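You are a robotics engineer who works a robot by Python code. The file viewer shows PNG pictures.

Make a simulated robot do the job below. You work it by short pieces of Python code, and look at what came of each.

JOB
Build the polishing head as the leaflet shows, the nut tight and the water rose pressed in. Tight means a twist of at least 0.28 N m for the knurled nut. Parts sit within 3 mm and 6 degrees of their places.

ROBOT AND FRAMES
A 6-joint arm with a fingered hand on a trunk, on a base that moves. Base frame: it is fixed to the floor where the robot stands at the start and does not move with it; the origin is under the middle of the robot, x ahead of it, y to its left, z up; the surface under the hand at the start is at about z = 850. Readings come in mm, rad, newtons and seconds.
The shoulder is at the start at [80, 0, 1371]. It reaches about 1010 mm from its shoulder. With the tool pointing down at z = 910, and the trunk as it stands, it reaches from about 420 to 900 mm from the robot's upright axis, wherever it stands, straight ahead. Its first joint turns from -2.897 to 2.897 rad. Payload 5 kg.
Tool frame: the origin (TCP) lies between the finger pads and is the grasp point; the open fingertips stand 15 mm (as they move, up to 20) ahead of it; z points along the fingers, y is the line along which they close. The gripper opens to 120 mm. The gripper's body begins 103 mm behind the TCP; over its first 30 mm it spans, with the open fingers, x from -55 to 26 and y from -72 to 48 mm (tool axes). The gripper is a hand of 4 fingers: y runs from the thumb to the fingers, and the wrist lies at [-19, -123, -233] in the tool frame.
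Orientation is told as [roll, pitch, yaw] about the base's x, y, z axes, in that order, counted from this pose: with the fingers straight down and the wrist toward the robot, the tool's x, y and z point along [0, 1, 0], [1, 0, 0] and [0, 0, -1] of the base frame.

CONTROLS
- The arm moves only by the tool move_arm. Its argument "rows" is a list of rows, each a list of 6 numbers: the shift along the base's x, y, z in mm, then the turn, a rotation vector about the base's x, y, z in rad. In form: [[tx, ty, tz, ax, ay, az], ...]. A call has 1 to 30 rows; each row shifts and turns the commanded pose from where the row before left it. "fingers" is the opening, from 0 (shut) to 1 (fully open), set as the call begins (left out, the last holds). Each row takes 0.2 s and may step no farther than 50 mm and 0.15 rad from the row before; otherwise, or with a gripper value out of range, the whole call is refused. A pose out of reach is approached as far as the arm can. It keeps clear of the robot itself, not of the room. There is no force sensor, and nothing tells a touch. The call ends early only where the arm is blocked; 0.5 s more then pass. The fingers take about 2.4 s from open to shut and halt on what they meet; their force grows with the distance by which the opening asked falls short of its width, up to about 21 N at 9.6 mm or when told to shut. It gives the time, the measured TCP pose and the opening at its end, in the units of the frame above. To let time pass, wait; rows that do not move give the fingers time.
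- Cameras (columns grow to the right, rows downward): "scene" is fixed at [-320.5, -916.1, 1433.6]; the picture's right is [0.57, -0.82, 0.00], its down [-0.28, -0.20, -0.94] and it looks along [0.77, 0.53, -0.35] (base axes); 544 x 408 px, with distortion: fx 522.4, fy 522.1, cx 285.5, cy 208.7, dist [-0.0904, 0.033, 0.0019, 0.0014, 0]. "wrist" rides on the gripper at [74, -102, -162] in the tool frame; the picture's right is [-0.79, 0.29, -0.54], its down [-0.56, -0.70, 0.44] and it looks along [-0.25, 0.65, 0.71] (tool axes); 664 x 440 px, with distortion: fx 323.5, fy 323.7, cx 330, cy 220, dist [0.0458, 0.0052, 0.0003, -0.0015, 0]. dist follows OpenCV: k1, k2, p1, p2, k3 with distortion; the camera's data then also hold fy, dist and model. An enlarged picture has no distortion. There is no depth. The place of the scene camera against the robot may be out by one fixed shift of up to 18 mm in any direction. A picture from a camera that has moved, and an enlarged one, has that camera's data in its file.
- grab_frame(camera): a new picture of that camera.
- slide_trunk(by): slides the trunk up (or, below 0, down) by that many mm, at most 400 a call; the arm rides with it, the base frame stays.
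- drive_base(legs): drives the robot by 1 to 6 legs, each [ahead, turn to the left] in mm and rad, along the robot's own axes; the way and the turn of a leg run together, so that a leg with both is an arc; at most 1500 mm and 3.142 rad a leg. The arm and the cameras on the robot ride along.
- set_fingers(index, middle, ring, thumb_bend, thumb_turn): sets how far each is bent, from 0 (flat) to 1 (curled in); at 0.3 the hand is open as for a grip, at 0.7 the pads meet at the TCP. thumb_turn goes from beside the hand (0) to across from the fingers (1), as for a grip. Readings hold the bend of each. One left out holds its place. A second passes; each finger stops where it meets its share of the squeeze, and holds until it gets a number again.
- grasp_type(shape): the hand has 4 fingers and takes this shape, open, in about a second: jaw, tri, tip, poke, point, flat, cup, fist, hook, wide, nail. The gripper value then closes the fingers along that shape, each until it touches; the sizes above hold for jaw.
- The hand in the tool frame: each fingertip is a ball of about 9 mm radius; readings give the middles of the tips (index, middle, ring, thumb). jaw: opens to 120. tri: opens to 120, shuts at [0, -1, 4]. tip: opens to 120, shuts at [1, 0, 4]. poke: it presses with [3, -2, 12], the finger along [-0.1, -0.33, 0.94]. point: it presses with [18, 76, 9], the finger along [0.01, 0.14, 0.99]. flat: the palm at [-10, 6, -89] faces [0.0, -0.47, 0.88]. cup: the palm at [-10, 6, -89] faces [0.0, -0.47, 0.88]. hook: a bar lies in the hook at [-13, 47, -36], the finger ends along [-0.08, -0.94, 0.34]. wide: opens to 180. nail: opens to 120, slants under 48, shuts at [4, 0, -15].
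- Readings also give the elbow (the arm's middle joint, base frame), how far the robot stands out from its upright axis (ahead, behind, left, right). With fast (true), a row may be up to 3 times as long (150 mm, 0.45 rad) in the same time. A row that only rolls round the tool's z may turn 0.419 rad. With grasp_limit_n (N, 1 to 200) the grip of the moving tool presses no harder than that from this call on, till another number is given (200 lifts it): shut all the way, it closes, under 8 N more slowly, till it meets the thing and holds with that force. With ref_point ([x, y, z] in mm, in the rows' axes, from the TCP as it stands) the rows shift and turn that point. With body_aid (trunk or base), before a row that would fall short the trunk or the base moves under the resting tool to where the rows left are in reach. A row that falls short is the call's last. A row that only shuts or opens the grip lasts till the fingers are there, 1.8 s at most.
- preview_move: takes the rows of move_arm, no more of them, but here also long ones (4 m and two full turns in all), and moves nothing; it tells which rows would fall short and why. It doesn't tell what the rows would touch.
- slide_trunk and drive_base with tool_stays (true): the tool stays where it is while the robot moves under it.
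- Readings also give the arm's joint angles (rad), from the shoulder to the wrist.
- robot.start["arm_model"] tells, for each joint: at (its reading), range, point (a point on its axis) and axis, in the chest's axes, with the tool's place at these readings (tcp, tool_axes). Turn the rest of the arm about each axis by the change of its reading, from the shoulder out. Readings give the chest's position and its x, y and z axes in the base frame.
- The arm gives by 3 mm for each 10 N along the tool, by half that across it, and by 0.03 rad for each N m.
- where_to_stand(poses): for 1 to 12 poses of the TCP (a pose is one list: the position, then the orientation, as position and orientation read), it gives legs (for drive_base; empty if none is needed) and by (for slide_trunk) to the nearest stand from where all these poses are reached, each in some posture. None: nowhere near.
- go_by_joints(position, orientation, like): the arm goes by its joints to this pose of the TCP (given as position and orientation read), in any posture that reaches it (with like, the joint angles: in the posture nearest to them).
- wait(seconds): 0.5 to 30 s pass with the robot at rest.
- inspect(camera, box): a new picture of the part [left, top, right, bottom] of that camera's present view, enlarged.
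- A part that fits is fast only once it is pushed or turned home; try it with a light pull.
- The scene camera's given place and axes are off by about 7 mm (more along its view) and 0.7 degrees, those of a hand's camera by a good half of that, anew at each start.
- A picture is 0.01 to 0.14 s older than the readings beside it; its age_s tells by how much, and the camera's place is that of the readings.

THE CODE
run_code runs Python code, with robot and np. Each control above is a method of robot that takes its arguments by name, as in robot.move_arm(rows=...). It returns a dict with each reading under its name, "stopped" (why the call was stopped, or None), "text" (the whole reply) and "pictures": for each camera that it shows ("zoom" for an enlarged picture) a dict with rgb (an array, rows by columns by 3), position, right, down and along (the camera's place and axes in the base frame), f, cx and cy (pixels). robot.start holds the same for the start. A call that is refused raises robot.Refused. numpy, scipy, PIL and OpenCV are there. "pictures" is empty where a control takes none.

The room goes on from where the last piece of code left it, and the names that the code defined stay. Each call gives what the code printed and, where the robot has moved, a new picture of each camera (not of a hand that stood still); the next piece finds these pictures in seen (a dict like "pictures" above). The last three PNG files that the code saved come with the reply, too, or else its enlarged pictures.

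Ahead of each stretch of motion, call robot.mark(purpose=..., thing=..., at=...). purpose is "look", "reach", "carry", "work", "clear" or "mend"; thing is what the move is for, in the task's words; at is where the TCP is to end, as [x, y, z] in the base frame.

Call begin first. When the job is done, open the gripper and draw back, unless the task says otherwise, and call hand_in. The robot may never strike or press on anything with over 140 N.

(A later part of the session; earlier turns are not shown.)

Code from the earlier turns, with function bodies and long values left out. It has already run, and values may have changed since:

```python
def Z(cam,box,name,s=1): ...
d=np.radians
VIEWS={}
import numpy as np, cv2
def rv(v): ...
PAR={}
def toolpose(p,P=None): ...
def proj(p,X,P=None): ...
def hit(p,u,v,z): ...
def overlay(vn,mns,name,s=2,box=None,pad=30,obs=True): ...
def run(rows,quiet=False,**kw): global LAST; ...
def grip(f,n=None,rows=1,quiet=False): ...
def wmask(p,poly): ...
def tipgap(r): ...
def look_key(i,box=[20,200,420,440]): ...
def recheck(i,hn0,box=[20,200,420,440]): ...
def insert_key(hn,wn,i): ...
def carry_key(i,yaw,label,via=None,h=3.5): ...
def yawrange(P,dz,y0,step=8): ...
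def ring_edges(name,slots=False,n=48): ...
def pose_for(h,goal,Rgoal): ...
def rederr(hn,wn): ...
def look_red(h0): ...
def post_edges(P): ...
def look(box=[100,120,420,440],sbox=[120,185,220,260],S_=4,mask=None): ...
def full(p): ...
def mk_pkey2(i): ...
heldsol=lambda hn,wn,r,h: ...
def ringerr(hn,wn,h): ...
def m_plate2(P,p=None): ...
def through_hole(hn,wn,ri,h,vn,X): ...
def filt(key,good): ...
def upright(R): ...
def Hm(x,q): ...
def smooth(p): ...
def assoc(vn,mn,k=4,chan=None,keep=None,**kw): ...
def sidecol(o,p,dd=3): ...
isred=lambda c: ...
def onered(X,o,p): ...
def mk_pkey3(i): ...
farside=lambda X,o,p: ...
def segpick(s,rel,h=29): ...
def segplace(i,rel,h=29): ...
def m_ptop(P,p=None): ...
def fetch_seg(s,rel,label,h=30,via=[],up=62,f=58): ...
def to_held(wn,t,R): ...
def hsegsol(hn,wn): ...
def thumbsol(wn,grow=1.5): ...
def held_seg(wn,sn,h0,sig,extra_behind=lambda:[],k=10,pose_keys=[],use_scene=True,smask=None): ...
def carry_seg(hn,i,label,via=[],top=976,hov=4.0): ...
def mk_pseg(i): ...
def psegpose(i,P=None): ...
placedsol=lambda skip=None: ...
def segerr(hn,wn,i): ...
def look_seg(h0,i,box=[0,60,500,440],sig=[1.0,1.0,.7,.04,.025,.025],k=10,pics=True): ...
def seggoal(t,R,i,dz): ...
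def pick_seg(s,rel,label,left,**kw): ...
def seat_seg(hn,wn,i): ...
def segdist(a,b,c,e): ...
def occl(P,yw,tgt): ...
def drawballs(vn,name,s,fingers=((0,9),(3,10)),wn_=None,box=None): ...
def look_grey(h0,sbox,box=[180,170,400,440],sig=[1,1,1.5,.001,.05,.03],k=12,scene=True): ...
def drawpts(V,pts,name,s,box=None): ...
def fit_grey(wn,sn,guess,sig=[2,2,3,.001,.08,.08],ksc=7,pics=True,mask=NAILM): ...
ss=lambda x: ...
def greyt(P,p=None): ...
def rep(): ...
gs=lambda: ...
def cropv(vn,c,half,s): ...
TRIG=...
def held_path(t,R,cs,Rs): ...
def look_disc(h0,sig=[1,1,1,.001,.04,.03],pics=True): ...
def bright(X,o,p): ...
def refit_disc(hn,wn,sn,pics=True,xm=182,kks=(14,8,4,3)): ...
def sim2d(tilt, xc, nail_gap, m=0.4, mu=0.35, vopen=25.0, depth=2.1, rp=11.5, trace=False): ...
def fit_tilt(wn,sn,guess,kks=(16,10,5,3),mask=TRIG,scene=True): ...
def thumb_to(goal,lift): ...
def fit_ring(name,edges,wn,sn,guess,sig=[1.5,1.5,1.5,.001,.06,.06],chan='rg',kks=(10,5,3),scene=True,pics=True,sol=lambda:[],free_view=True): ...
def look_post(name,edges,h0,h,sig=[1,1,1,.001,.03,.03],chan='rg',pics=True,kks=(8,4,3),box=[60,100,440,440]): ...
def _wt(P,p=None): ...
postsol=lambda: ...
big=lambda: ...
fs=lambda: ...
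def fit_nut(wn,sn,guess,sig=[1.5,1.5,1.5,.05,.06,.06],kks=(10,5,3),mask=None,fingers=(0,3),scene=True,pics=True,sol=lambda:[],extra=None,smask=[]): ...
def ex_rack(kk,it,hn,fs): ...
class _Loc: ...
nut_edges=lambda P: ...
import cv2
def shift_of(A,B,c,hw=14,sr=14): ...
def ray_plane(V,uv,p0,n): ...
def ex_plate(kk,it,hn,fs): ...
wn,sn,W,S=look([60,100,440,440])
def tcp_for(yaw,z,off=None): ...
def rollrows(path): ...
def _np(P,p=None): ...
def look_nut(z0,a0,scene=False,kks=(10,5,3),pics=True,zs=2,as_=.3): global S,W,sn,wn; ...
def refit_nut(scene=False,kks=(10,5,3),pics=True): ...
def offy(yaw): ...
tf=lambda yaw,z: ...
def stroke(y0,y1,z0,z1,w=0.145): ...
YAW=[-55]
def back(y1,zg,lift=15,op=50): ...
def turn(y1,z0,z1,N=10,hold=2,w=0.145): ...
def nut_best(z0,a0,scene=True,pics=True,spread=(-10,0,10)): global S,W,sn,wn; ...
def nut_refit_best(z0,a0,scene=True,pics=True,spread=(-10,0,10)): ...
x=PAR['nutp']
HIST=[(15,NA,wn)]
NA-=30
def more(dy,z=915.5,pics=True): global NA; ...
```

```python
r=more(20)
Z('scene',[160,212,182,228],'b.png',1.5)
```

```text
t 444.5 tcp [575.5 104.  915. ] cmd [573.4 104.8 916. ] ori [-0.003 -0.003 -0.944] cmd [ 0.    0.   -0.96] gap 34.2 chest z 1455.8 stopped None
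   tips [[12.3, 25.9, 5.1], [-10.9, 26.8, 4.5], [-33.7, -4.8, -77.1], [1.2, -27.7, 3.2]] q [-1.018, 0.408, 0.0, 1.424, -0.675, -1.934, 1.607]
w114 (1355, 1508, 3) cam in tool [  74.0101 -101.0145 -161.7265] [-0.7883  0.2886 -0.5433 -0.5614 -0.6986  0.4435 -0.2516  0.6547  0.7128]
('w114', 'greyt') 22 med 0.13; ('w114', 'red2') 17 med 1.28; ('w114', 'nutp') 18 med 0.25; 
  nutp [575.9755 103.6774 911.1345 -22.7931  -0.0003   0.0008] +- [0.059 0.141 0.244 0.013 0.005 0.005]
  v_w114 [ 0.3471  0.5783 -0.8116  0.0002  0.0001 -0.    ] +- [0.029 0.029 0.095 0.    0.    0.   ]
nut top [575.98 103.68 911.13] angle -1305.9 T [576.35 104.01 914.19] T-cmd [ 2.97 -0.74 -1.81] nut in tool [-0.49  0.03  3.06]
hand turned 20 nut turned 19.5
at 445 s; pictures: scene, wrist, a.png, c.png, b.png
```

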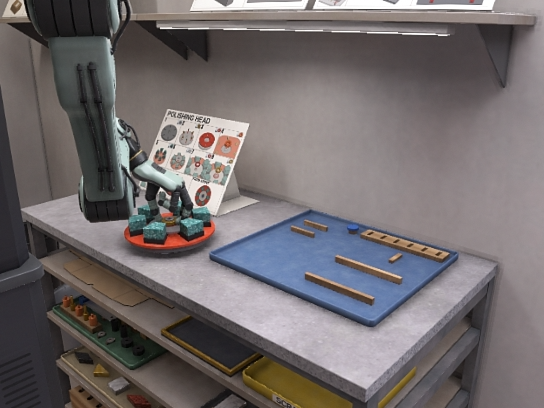

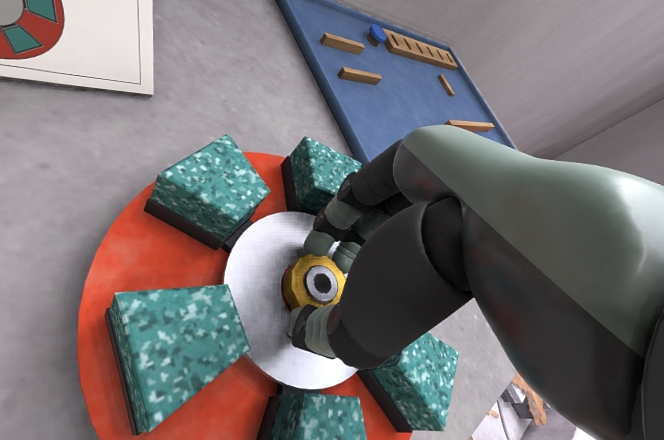

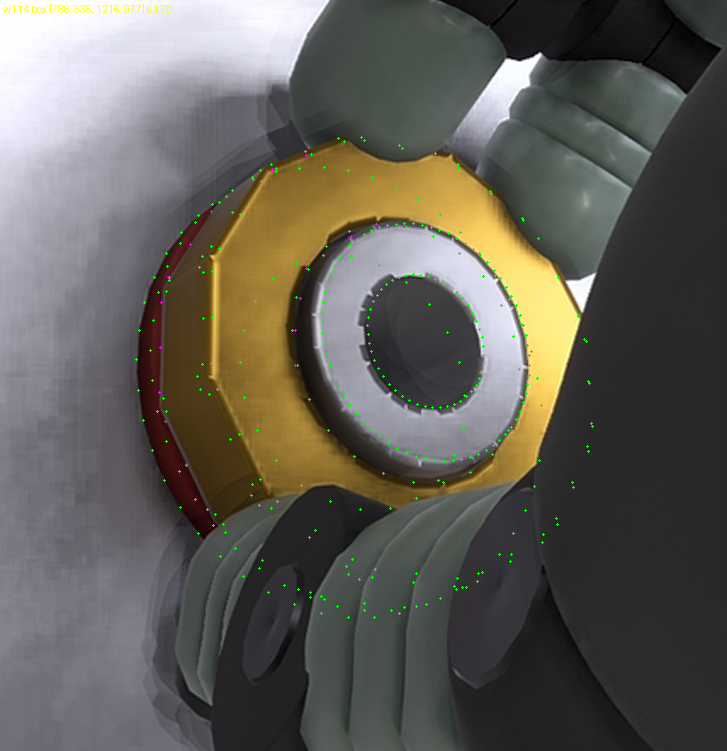

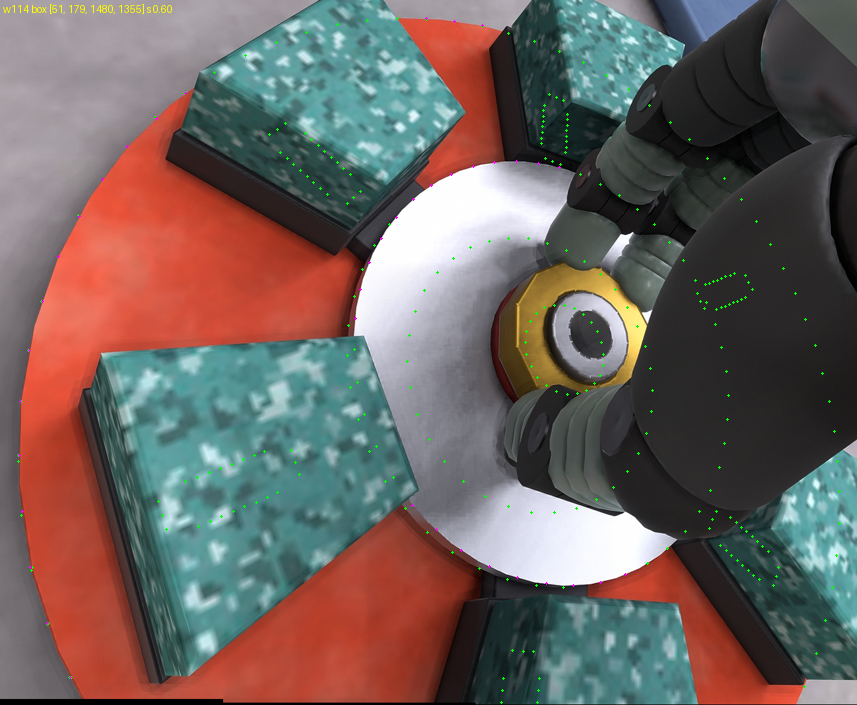

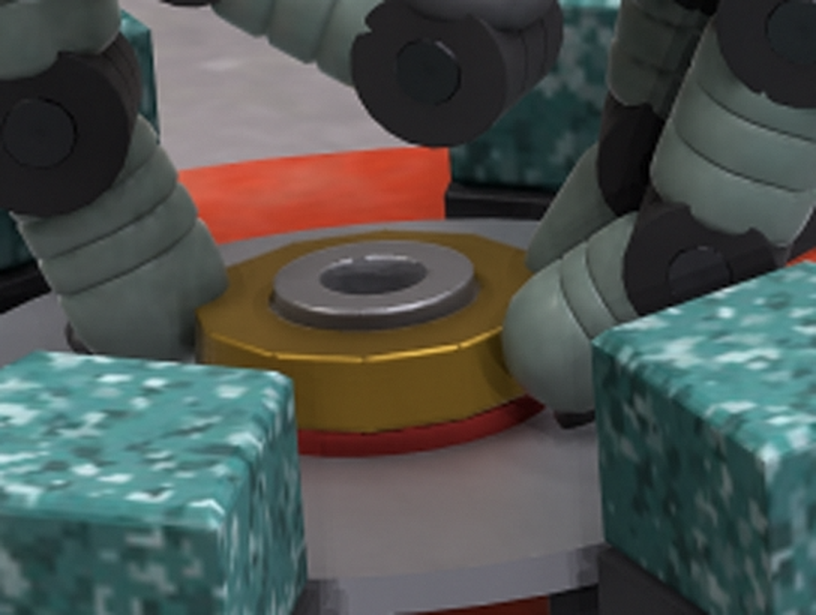

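```python
def rel_pose(wa,wb,show_=False):
    """hand's motion between two wrist pictures, from the segments' texture and the table"""
    A,B=VIEWS[wa],VIEWS[wb]; a=cv2.cvtColor(np.asarray(A['rgb']).astype('uint8'),cv2.COLOR_RGB2GRAY); b=cv2.cvtColor(np.asarray(B['rgb']).astype('uint8'),cv2.COLOR_RGB2GRAY)
    m=np.zeros_like(a)
    for V in placedsol():
        top=V[V[:,2]>925]
        if len(top)<4: continue
        c=top.mean(0); uv=proj(A,(top-c)*0.85+c); cv2.fillConvexPoly(m,cv2.convexHull(uv.astype('int32')),255)
    rgb=np.asarray(A['rgb']).astype(float); teal=((rgb[...,1]-rgb[...,0])>12).astype('uint8'); teal=cv2.erode(cv2.morphologyEx(teal,cv2.MORPH_CLOSE,np.ones((15,15))),np.ones((25,25)))
    m=m*teal
    mm=np.zeros_like(a); cv2.fillPoly(mm,[np.array(wmask(A,TRIG)).astype('int32')],1); m=m*(1-mm)
    p=cv2.goodFeaturesToTrack(a,400,0.03,12,mask=m); q,st,er=cv2.calcOpticalFlowPyrLK(a,b,p,None,winSize=(25,25),maxLevel=3)
    p=p[st[:,0]==1,0]; q=q[st[:,0]==1,0]; X=np.array([hit(A,u,v,926.6) for u,v in p]); T,_=toolpose(A)
    from scipy.optimize import least_squares as ls
    f=lambda x:(proj(A,(X-T-x[:3])@rv(x[3:]/100)+T)-q).ravel()
    s=ls(f,np.zeros(6),loss='soft_l1',f_scale=0.2); C=np.linalg.inv(s.jac.T@s.jac)*np.median(abs(s.fun))**2*2.2
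    print(len(p),'pts med',np.median(abs(s.fun)).round(3),'shift',s.x[:3].round(2),'turn mrad',(s.x[3:]*10).round(2),'+-',(np.sqrt(np.diag(C))[3:]*10).round(2))
    return s.x
wa=wn
robot.mark(purpose='reach',thing='knurled nut',at=[576,103,914])
r=grip(50/120)
T,Rt=nut_best(911.2,NA,scene=False,spread=(0,),pics=False); rel_pose(wa,wn)
```

```text
t 446.8 tcp [575.5 104.3 915.6] cmd [573.4 104.8 916. ] ori [-0.003 -0.003 -0.944] cmd [ 0.    0.   -0.96] gap 51.0 chest z 1454.1 stopped None
   tips [[11.4, 33.8, 5.0], [-11.1, 33.9, 5.1], [-32.7, -7.3, -66.0], [-0.5, -35.5, 3.9]] q [-1.018, 0.41, 0.0, 1.424, -0.674, -1.936, 1.607]
w115 (1355, 1508, 3) cam in tool [  73.9154 -102.076  -160.7294] [-0.7878  0.2886 -0.5442 -0.5612 -0.7006  0.4408 -0.254   0.6526  0.7138]
('w115', 'greyt') 19 med 0.07; ('w115', 'red2') 17 med 1.18; ('w115', 'nutp') 25 med 0.25; 
  nutp [576.0643 103.7206 911.3807 -22.7945  -0.0023   0.0009] +- [0.054 0.136 0.235 0.009 0.004 0.005]
  v_w115 [ 0.3384 -0.3239  0.1037  0.0001 -0.0001 -0.    ] +- [0.034 0.032 0.11  0.    0.    0.   ]
nut top [576.06 103.72 911.38] angle -1306.0 T [575.65 103.87 915.15] T-cmd [ 2.27 -0.88 -0.85] nut in tool [0.26 0.35 3.77]
155 pts med 0.205 shift [-0.73 -0.22  0.75] turn mrad [-0.11 -0.38 -1.6 ] +- [0.23 0.16 0.11]
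at 447 s; pictures: scene, wrist, 1680_zoom.png, 1681_zoom.png, 1682_zoom.png
```

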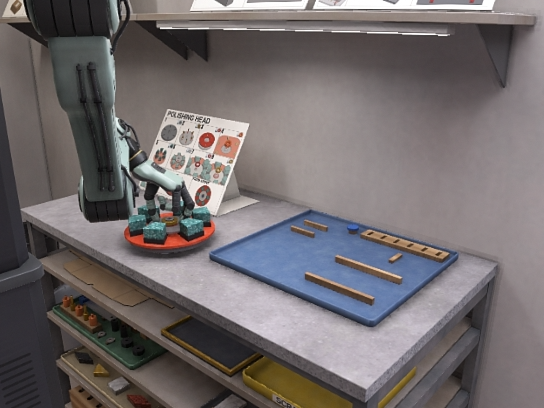

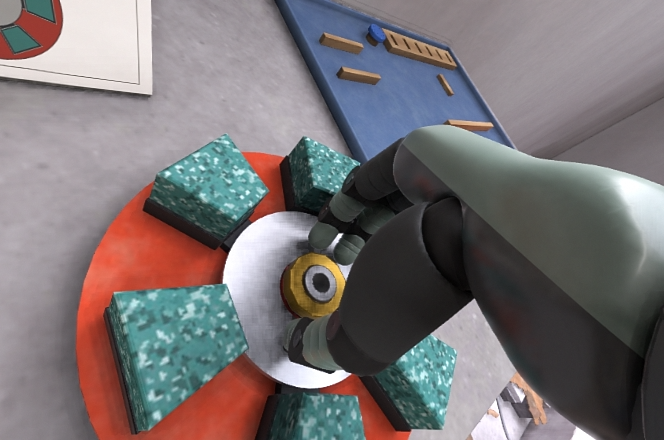

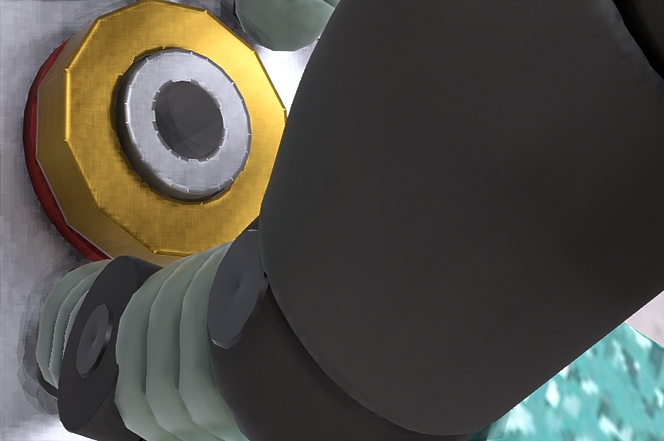

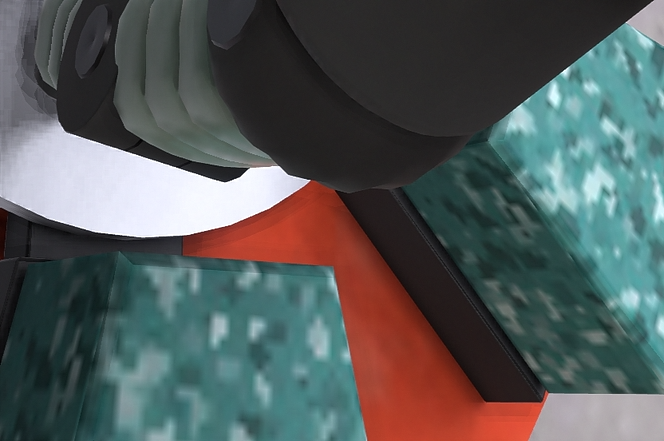

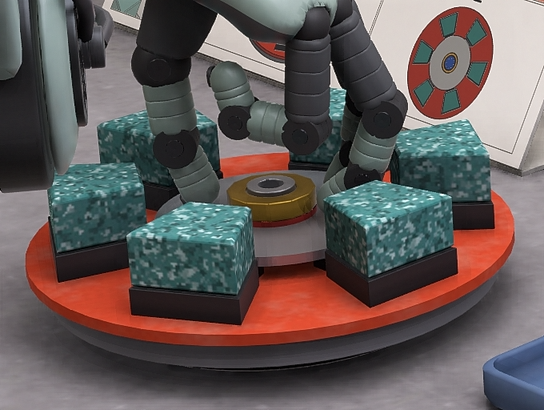

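```python
NA=-1306.0
r=back(135,915.5)
T,Rt=nut_best(911.3,NA,scene=False,spread=(0,),pics=False); W0_=wn
if np.hypot(*(T-PAR['nutp'][:3])[:2])<2 and 913<T[2]<914.8:
    r=turn(85,915.5,915.4,N=200,hold=6,w=0.12)
    T,Rt=nut_best(911.2,NA-50,scene=False,spread=(-10,0,10)); x=PAR['nutp']; print('expected',NA-50,'got',np.degrees(x[3]))
    overlay(W0_,['ptop'],'b.png',1.7,pad=130)
```

```text
t 451.1 tcp [575.1 102.7 915.5] cmd [573.9 102.4 916. ] ori [-0.007 -0.003  2.371] cmd [0.    0.    2.356] gap 51.0 chest z 1454.1 stopped None
   tips [[11.4, 33.8, 5.0], [-11.1, 33.9, 5.1], [-32.7, -7.3, -66.0], [-0.5, -35.5, 3.9]] q [-0.576, 0.546, 0.0, 1.196, 0.649, -1.92, -1.759]
w116 (1355, 1508, 3) cam in tool [  73.8066 -102.6481 -161.1293] [-0.7909  0.2868 -0.5405 -0.558  -0.7005  0.4449 -0.251   0.6535  0.7141]
('w116', 'greyt') 16 med 0.15; ('w116', 'red2') 19 med 0.93; ('w116', 'nutp') 21 med 0.25; 
  nutp [576.0012 103.6631 911.3232 -22.7926   0.0039   0.001 ] +- [0.072 0.131 0.231 0.012 0.005 0.005]
  v_w116 [ 0.7364  0.8088 -0.7058  0.0001 -0.0002 -0.    ] +- [0.049 0.029 0.115 0.    0.    0.   ]
nut top [576.   103.66 911.32] angle -1305.9 T [575.93 103.28 914.33] T-cmd [ 2.03  0.89 -1.67] nut in tool [-0.31  0.2   3.01]
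t 455.3 tcp [575.2 104.1 916.1] cmd [573.1 103.2 915.9] ori [-0.003 -0.001  1.501] cmd [-0.     0.     1.484] gap 34.5 chest z 1454.1 stopped None
   tips [[12.0, 25.7, 5.2], [-11.2, 25.4, 5.4], [-33.6, -6.1, -78.2], [0.1, -28.7, 3.7]] q [-0.562, 0.274, 0.0, 1.628, 0.559, -1.557, -0.983]
w117 (1355, 1508, 3) cam in tool [  73.1933 -103.1289 -161.0235] [-0.7913  0.2862 -0.5403 -0.5573 -0.7012  0.4447 -0.2516  0.653   0.7144]
('w117', 'greyt') 17 med 0.46; ('w117', 'red2') 21 med 0.61; ('w117', 'nutp') 23 med 0.18; 
  nutp [576.098  103.7049 911.0359 -23.6303   0.0006  -0.0006] +- [0.081 0.123 0.234 0.01  0.005 0.004]
  v_w117 [ 0.3494  0.1795 -1.2194  0.0001 -0.0004 -0.    ] +- [0.027 0.036 0.084 0.    0.    0.   ]
nut top [576.1  103.7  911.04] angle -1353.9 T [575.76 103.73 914.34] T-cmd [ 2.7   0.55 -1.56] nut in tool [-0.34 -0.01  3.31]
expected -1356.0 got -1353.9144991946969
at 455 s; pictures: scene, wrist, a.png, c.png, b.png
```

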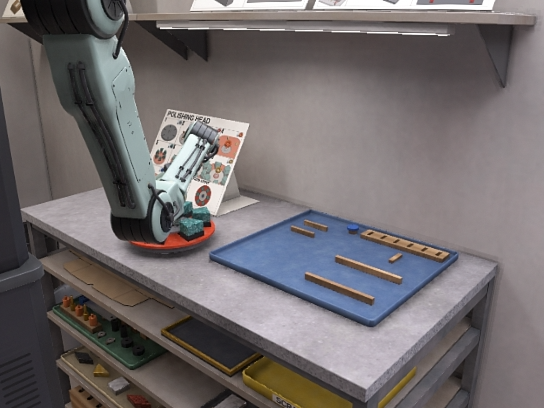

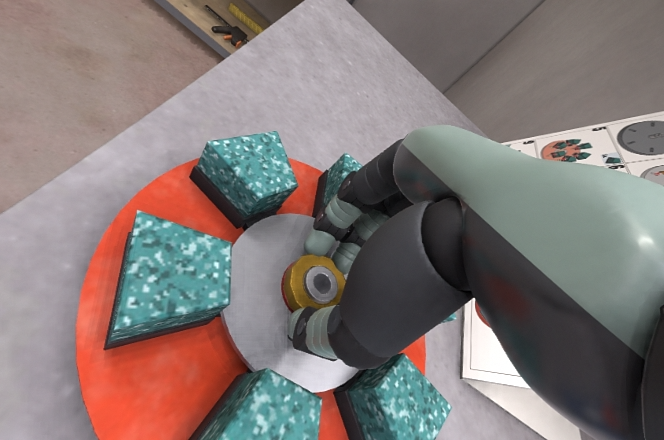

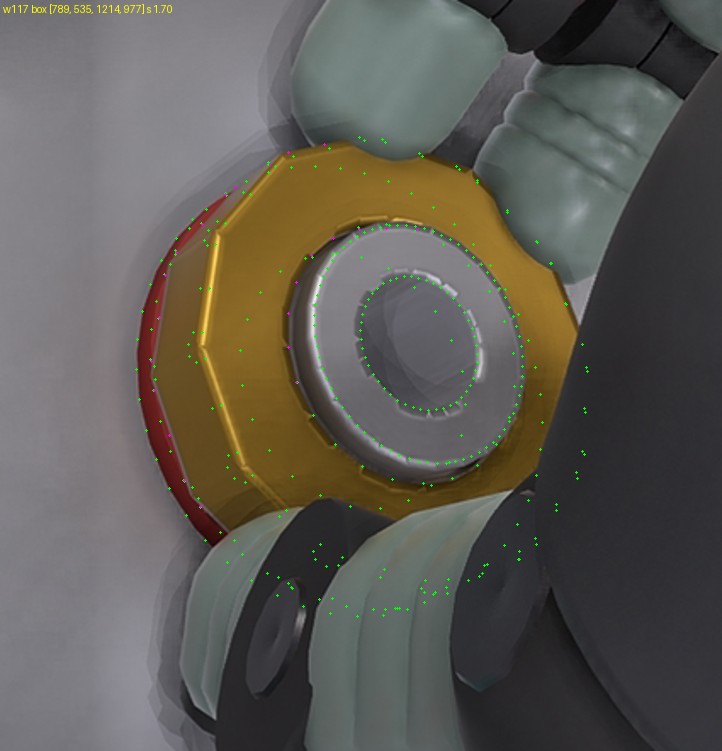

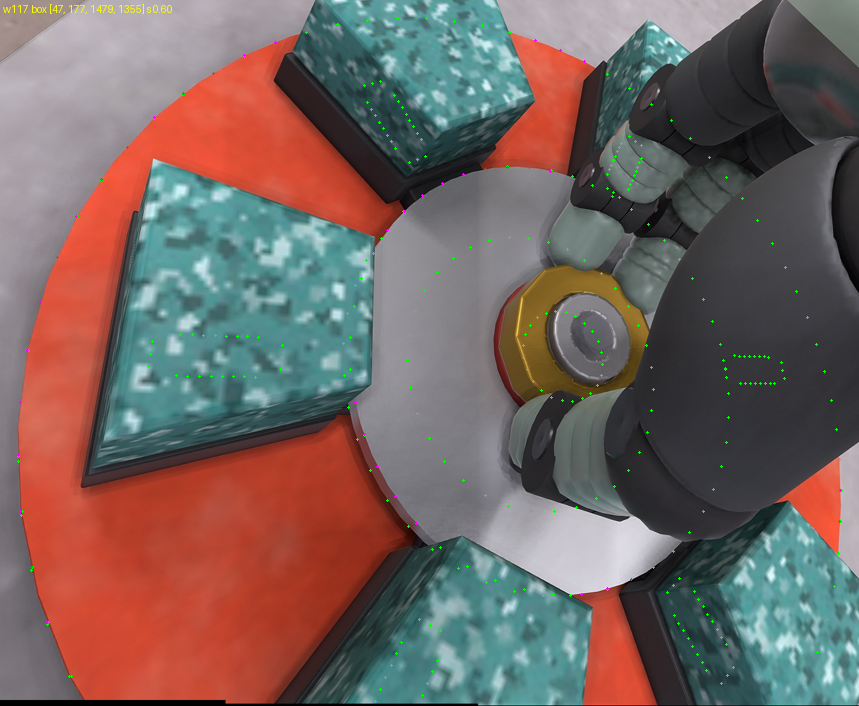

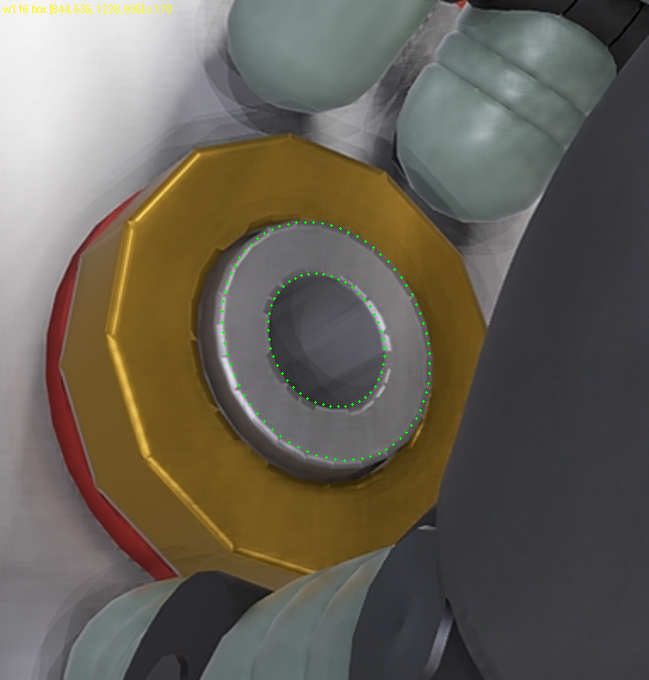

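```python
NA=np.degrees(x[3]); HIST.append((85,NA,wn))
r=more(25,915.4)
```

```text
t 456.6 tcp [574.7 104.6 916.2] cmd [572.8 103.7 915.9] ori [-0.003  0.002  1.065] cmd [0.    0.    1.047] gap 34.6 chest z 1455.6 stopped None
   tips [[12.0, 25.7, 5.2], [-11.2, 25.4, 5.4], [-33.6, -6.1, -78.2], [-0.7, -29.6, 3.7]] q [-0.63, 0.169, 0.0, 1.777, 0.333, -1.393, -0.536]
w118 (1355, 1508, 3) cam in tool [  72.4443 -102.0912 -158.9142] [-0.7897  0.2892 -0.541  -0.5594 -0.7013  0.4418 -0.2517  0.6515  0.7157]
('w118', 'greyt') 22 med 0.35; ('w118', 'red2') 18 med 0.22; ('w118', 'nutp') 24 med 0.28; 
  nutp [576.0644 103.6774 911.0245 -24.0407  -0.0001  -0.0043] +- [0.117 0.088 0.236 0.01  0.005 0.004]
  v_w118 [ 0.1968 -0.0611 -0.1326  0.0001 -0.0002 -0.    ] +- [0.026 0.028 0.083 0.    0.    0.   ]
nut top [576.06 103.68 911.02] angle -1377.4 T [575.42 104.07 914.41] T-cmd [ 2.58  0.39 -1.49] nut in tool [-0.75 -0.01  3.39]
hand turned 25 nut turned 23.5
at 457 s; pictures: scene, wrist, a.png, c.png
```

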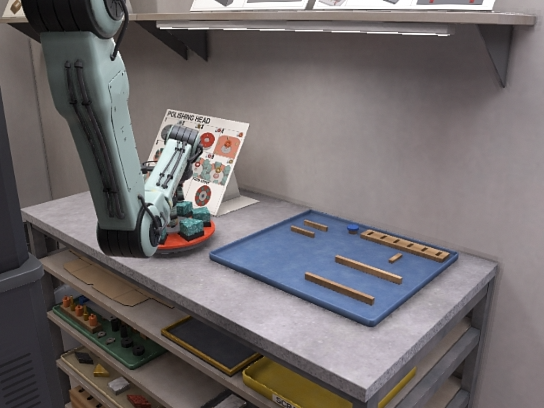

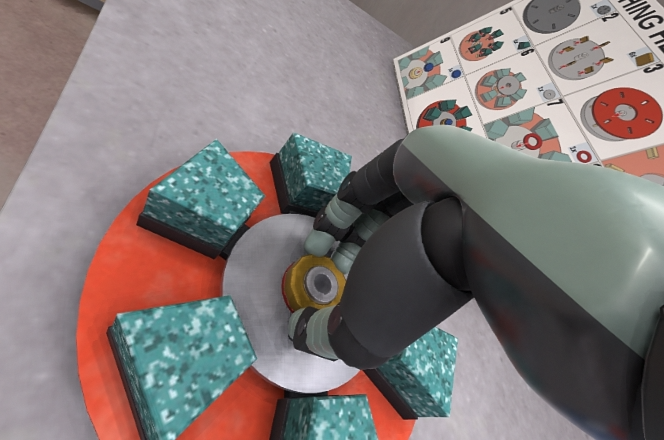

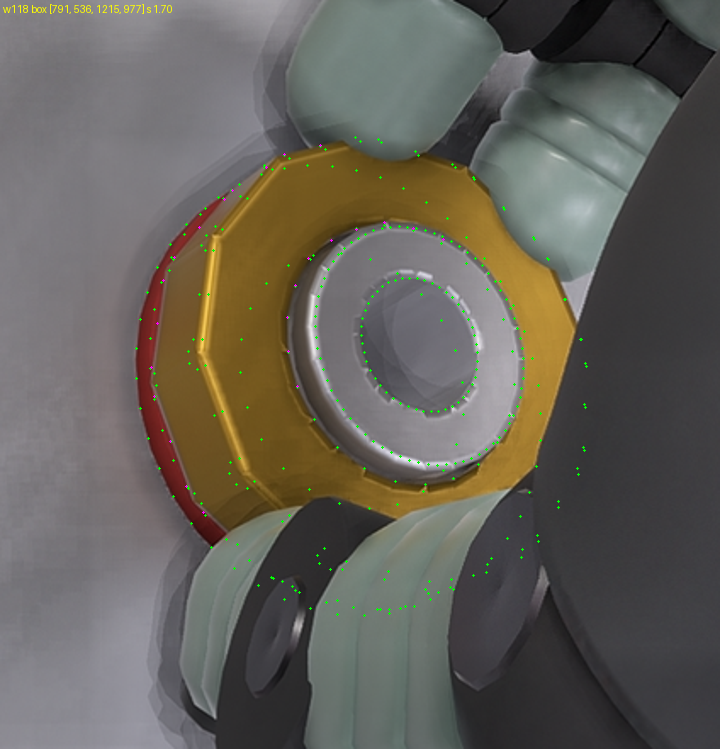

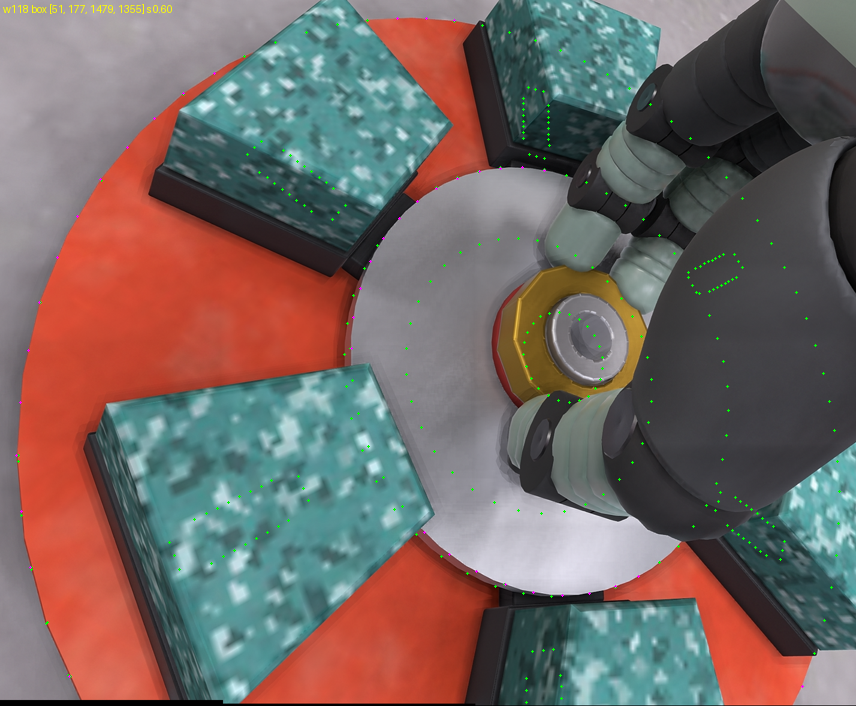

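```python
r=more(25,915.4)
```

```text
t 457.8 tcp [574.2 104.  915.7] cmd [572.7 104.1 915.9] ori [ 0.    -0.003  0.631] cmd [0.    0.    0.611] gap 33.7 chest z 1455.5 stopped None
   tips [[12.0, 25.7, 5.2], [-11.6, 26.8, 5.1], [-33.6, -6.1, -78.2], [-0.2, -27.7, 3.3]] q [-0.744, 0.112, 0.0, 1.848, 0.014, -1.314, -0.023]
w119 (1355, 1508, 3) cam in tool [  74.8775 -100.979  -161.8037] [-0.7877  0.2882 -0.5446 -0.5607 -0.7016  0.4398 -0.2553  0.6517  0.7142]
('w119', 'greyt') 18 med 0.25; ('w119', 'red2') 23 med 0.47; ('w119', 'nutp') 20 med 0.21; 
  nutp [576.0885 103.7932 911.0087 -24.3962  -0.0023  -0.0029] +- [0.139 0.053 0.23  0.011 0.005 0.005]
  v_w119 [ 0.5139  0.7021 -0.6332  0.0002 -0.     -0.    ] +- [0.029 0.031 0.069 0.    0.    0.   ]
nut top [576.09 103.79 911.01] angle -1397.8 T [574.96 105.07 915.04] T-cmd [ 2.21  0.92 -0.86] nut in tool [-1.68  0.15  4.04]
hand turned 25 nut turned 20.4
at 458 s; pictures: scene, wrist, a.png, c.png
```

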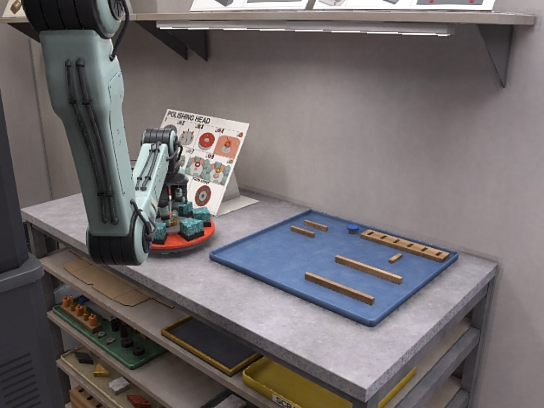

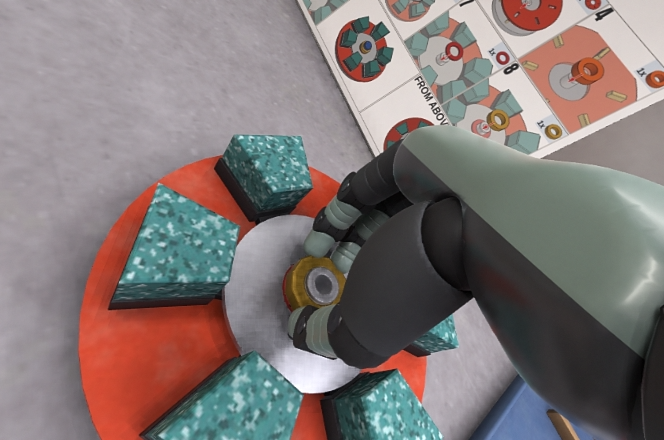

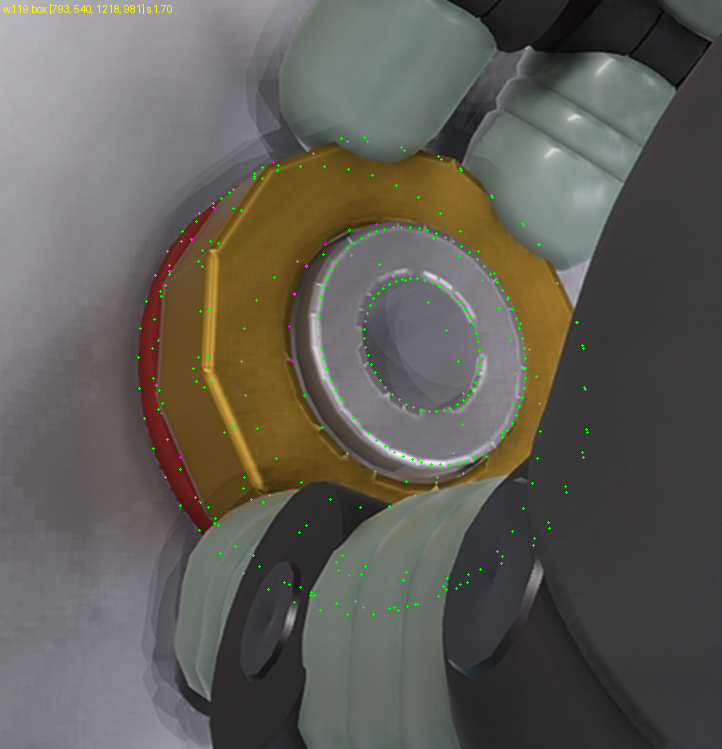

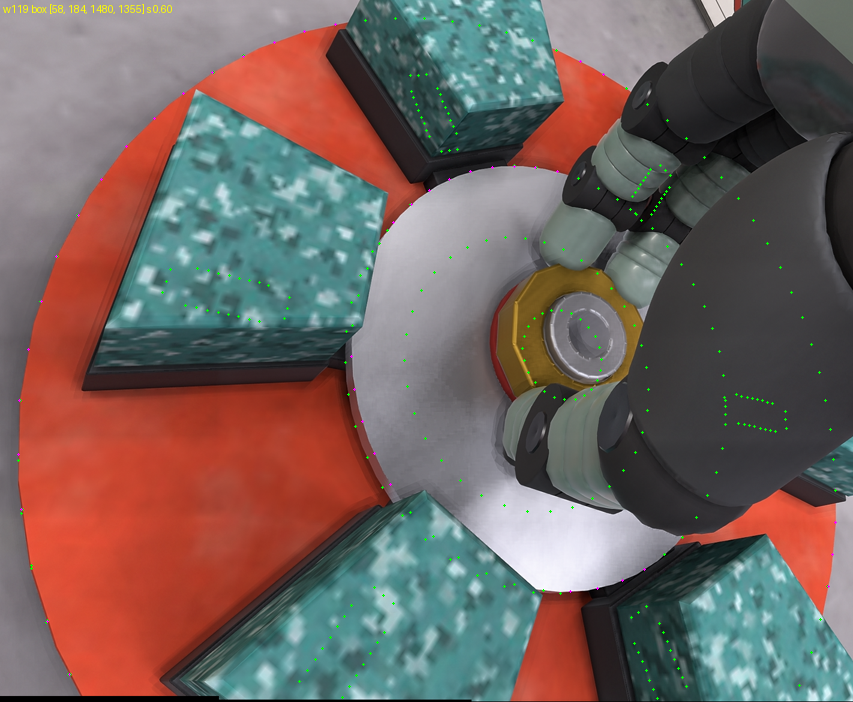

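```python
def more2(dy,z0,z1,pics=True):
    global NA
    y1=YAW[0]-dy; n=int(np.ceil(d(dy)/0.085))+1; wts=np.ones(n); wts[0]=wts[-1]=0.5; u=np.cumsum(wts)/wts.sum()
    rows=rollrows([tf(YAW[0]-dy*k,z0+(z1-z0)*min(1,k*4+0.3)) for k in u]); r=run(rows); YAW[0]=y1
    T,Rt=nut_best(911.0,NA-dy*0.5,scene=False,spread=(-dy*0.5,0,dy*0.5),pics=pics); a=np.degrees(PAR['nutp'][3])
    tn=(NA-a-(dy+2))%30+(dy+2)-30
    print('hand turned',dy,'nut turned',round(tn,1)); NA=NA-tn; HIST.append((y1,NA,wn)); return r
r=more2(25,915.4,913.7)
Z('scene',[155,208,187,232],'b.png',1.5)
```

```text
t 459.7 tcp [575.5 105.7 915.7] cmd [572.8 104.5 914.2] ori [-0.002 -0.002  0.195] cmd [0.    0.    0.175] gap 33.9 chest z 1455.4 stopped None
   tips [[11.8, 23.4, 3.7], [-9.6, 27.2, 4.8], [-33.6, -6.1, -78.2], [-0.2, -27.7, 3.3]] q [-0.874, 0.131, 0.0, 1.824, -0.325, -1.391, 0.51]
w120 (1355, 1508, 3) cam in tool [  74.5048 -102.4261 -161.3545] [-0.7889  0.2869 -0.5434 -0.5592 -0.7018  0.4413 -0.2548  0.6521  0.7141]
('w120', 'greyt') 20 med 0.21; ('w120', 'red2') 17 med 0.38; ('w120', 'nutp') 18 med 0.17; 
  nutp [576.1307 103.6959 910.8814 -24.7716  -0.0027   0.0004] +- [0.137 0.06  0.236 0.012 0.005 0.005]
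  v_w120 [ 0.6344  0.5971 -0.7337  0.0001 -0.0001  0.    ] +- [0.032 0.027 0.081 0.    0.    0.   ]
nut top [576.13 103.7  910.88] angle -1419.3 T [575.85 106.29 914.69] T-cmd [3.07 1.74 0.49] nut in tool [-2.59 -0.23  3.82]
hand turned 25 nut turned 21.5
at 460 s; pictures: scene, wrist, a.png, c.png, b.png
```

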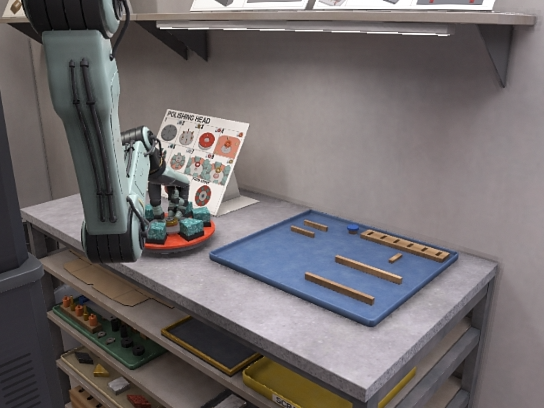

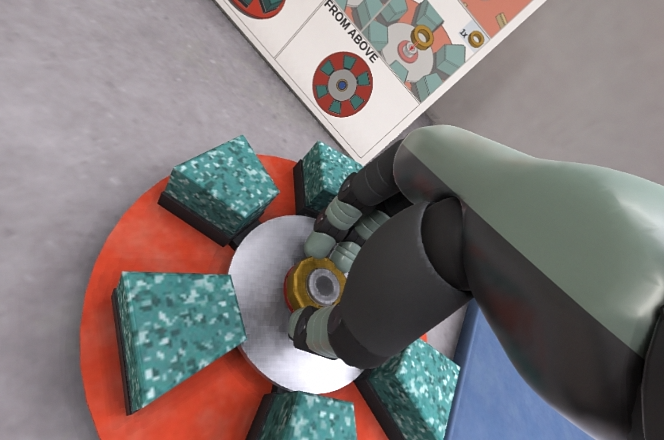

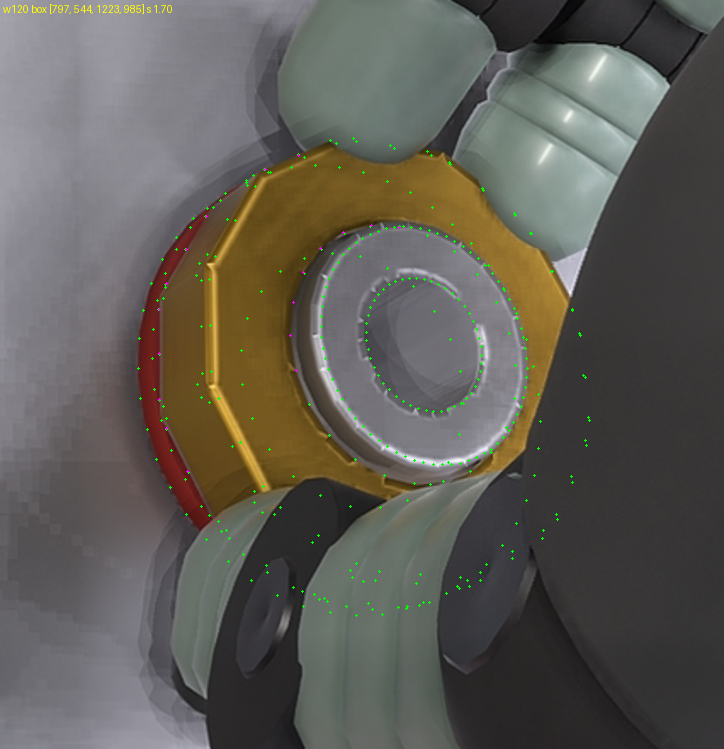

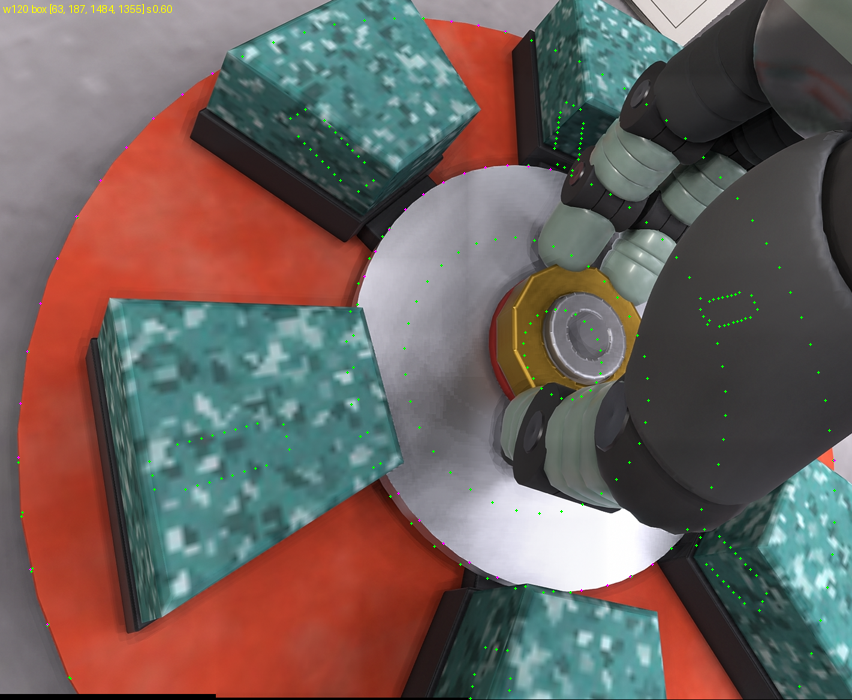

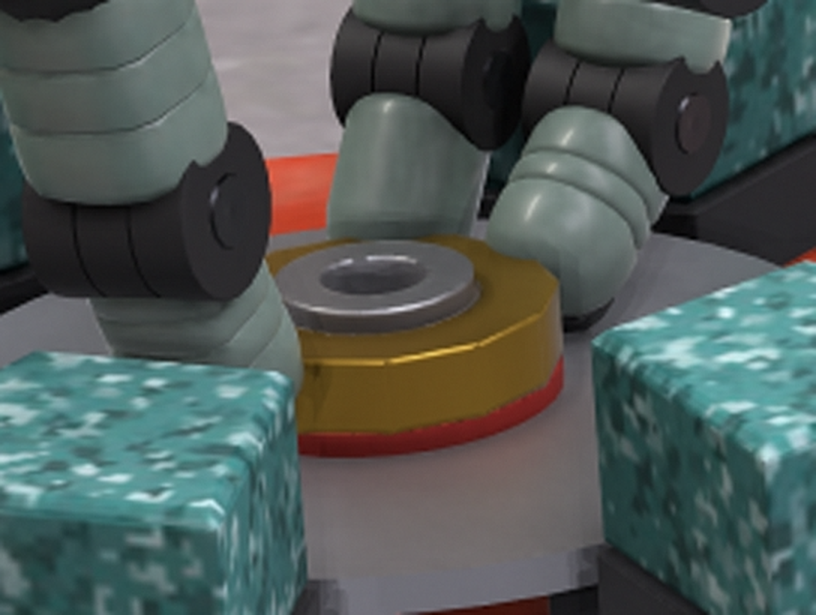

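```python
r=more2(25,913.7,913.7)
Z('scene',[155,208,187,232],'b.png',1.5)
```

```text
t 461.3 tcp [575.8 105.8 916.1] cmd [573.  104.8 914.2] ori [ 0.001 -0.001 -0.238] cmd [ 0.     0.    -0.262] gap 34.5 chest z 1455.5 stopped None
   tips [[11.8, 23.1, 4.4], [-12.0, 26.8, 4.6], [-33.6, -6.1, -78.2], [-0.2, -27.1, 3.0]] q [-0.97, 0.208, 0.0, 1.724, -0.557, -1.583, 0.963]
w121 (1355, 1508, 3) cam in tool [  73.9954 -101.4102 -160.2276] [-0.7867  0.2927 -0.5435 -0.5634 -0.7002  0.4385 -0.2522  0.6511  0.7158]
('w121', 'greyt') 21 med 0.18; ('w121', 'red2') 22 med 0.88; ('w121', 'nutp') 15 med 0.23; 
  nutp [576.1604 103.747  910.9836 -25.0049  -0.002   -0.0002] +- [0.114 0.101 0.239 0.013 0.005 0.005]
  v_w121 [ 0.1138  0.5218  0.0644  0.0003 -0.0003 -0.    ] +- [0.033 0.025 0.076 0.    0.    0.   ]
nut top [576.16 103.75 910.98] angle -1432.7 T [576.07 106.24 915.21] T-cmd [3.11 1.47 1.01] nut in tool [-2.4   0.68  4.23]
hand turned 25 nut turned 13.4
at 461 s; pictures: scene, wrist, a.png, c.png, b.png
```

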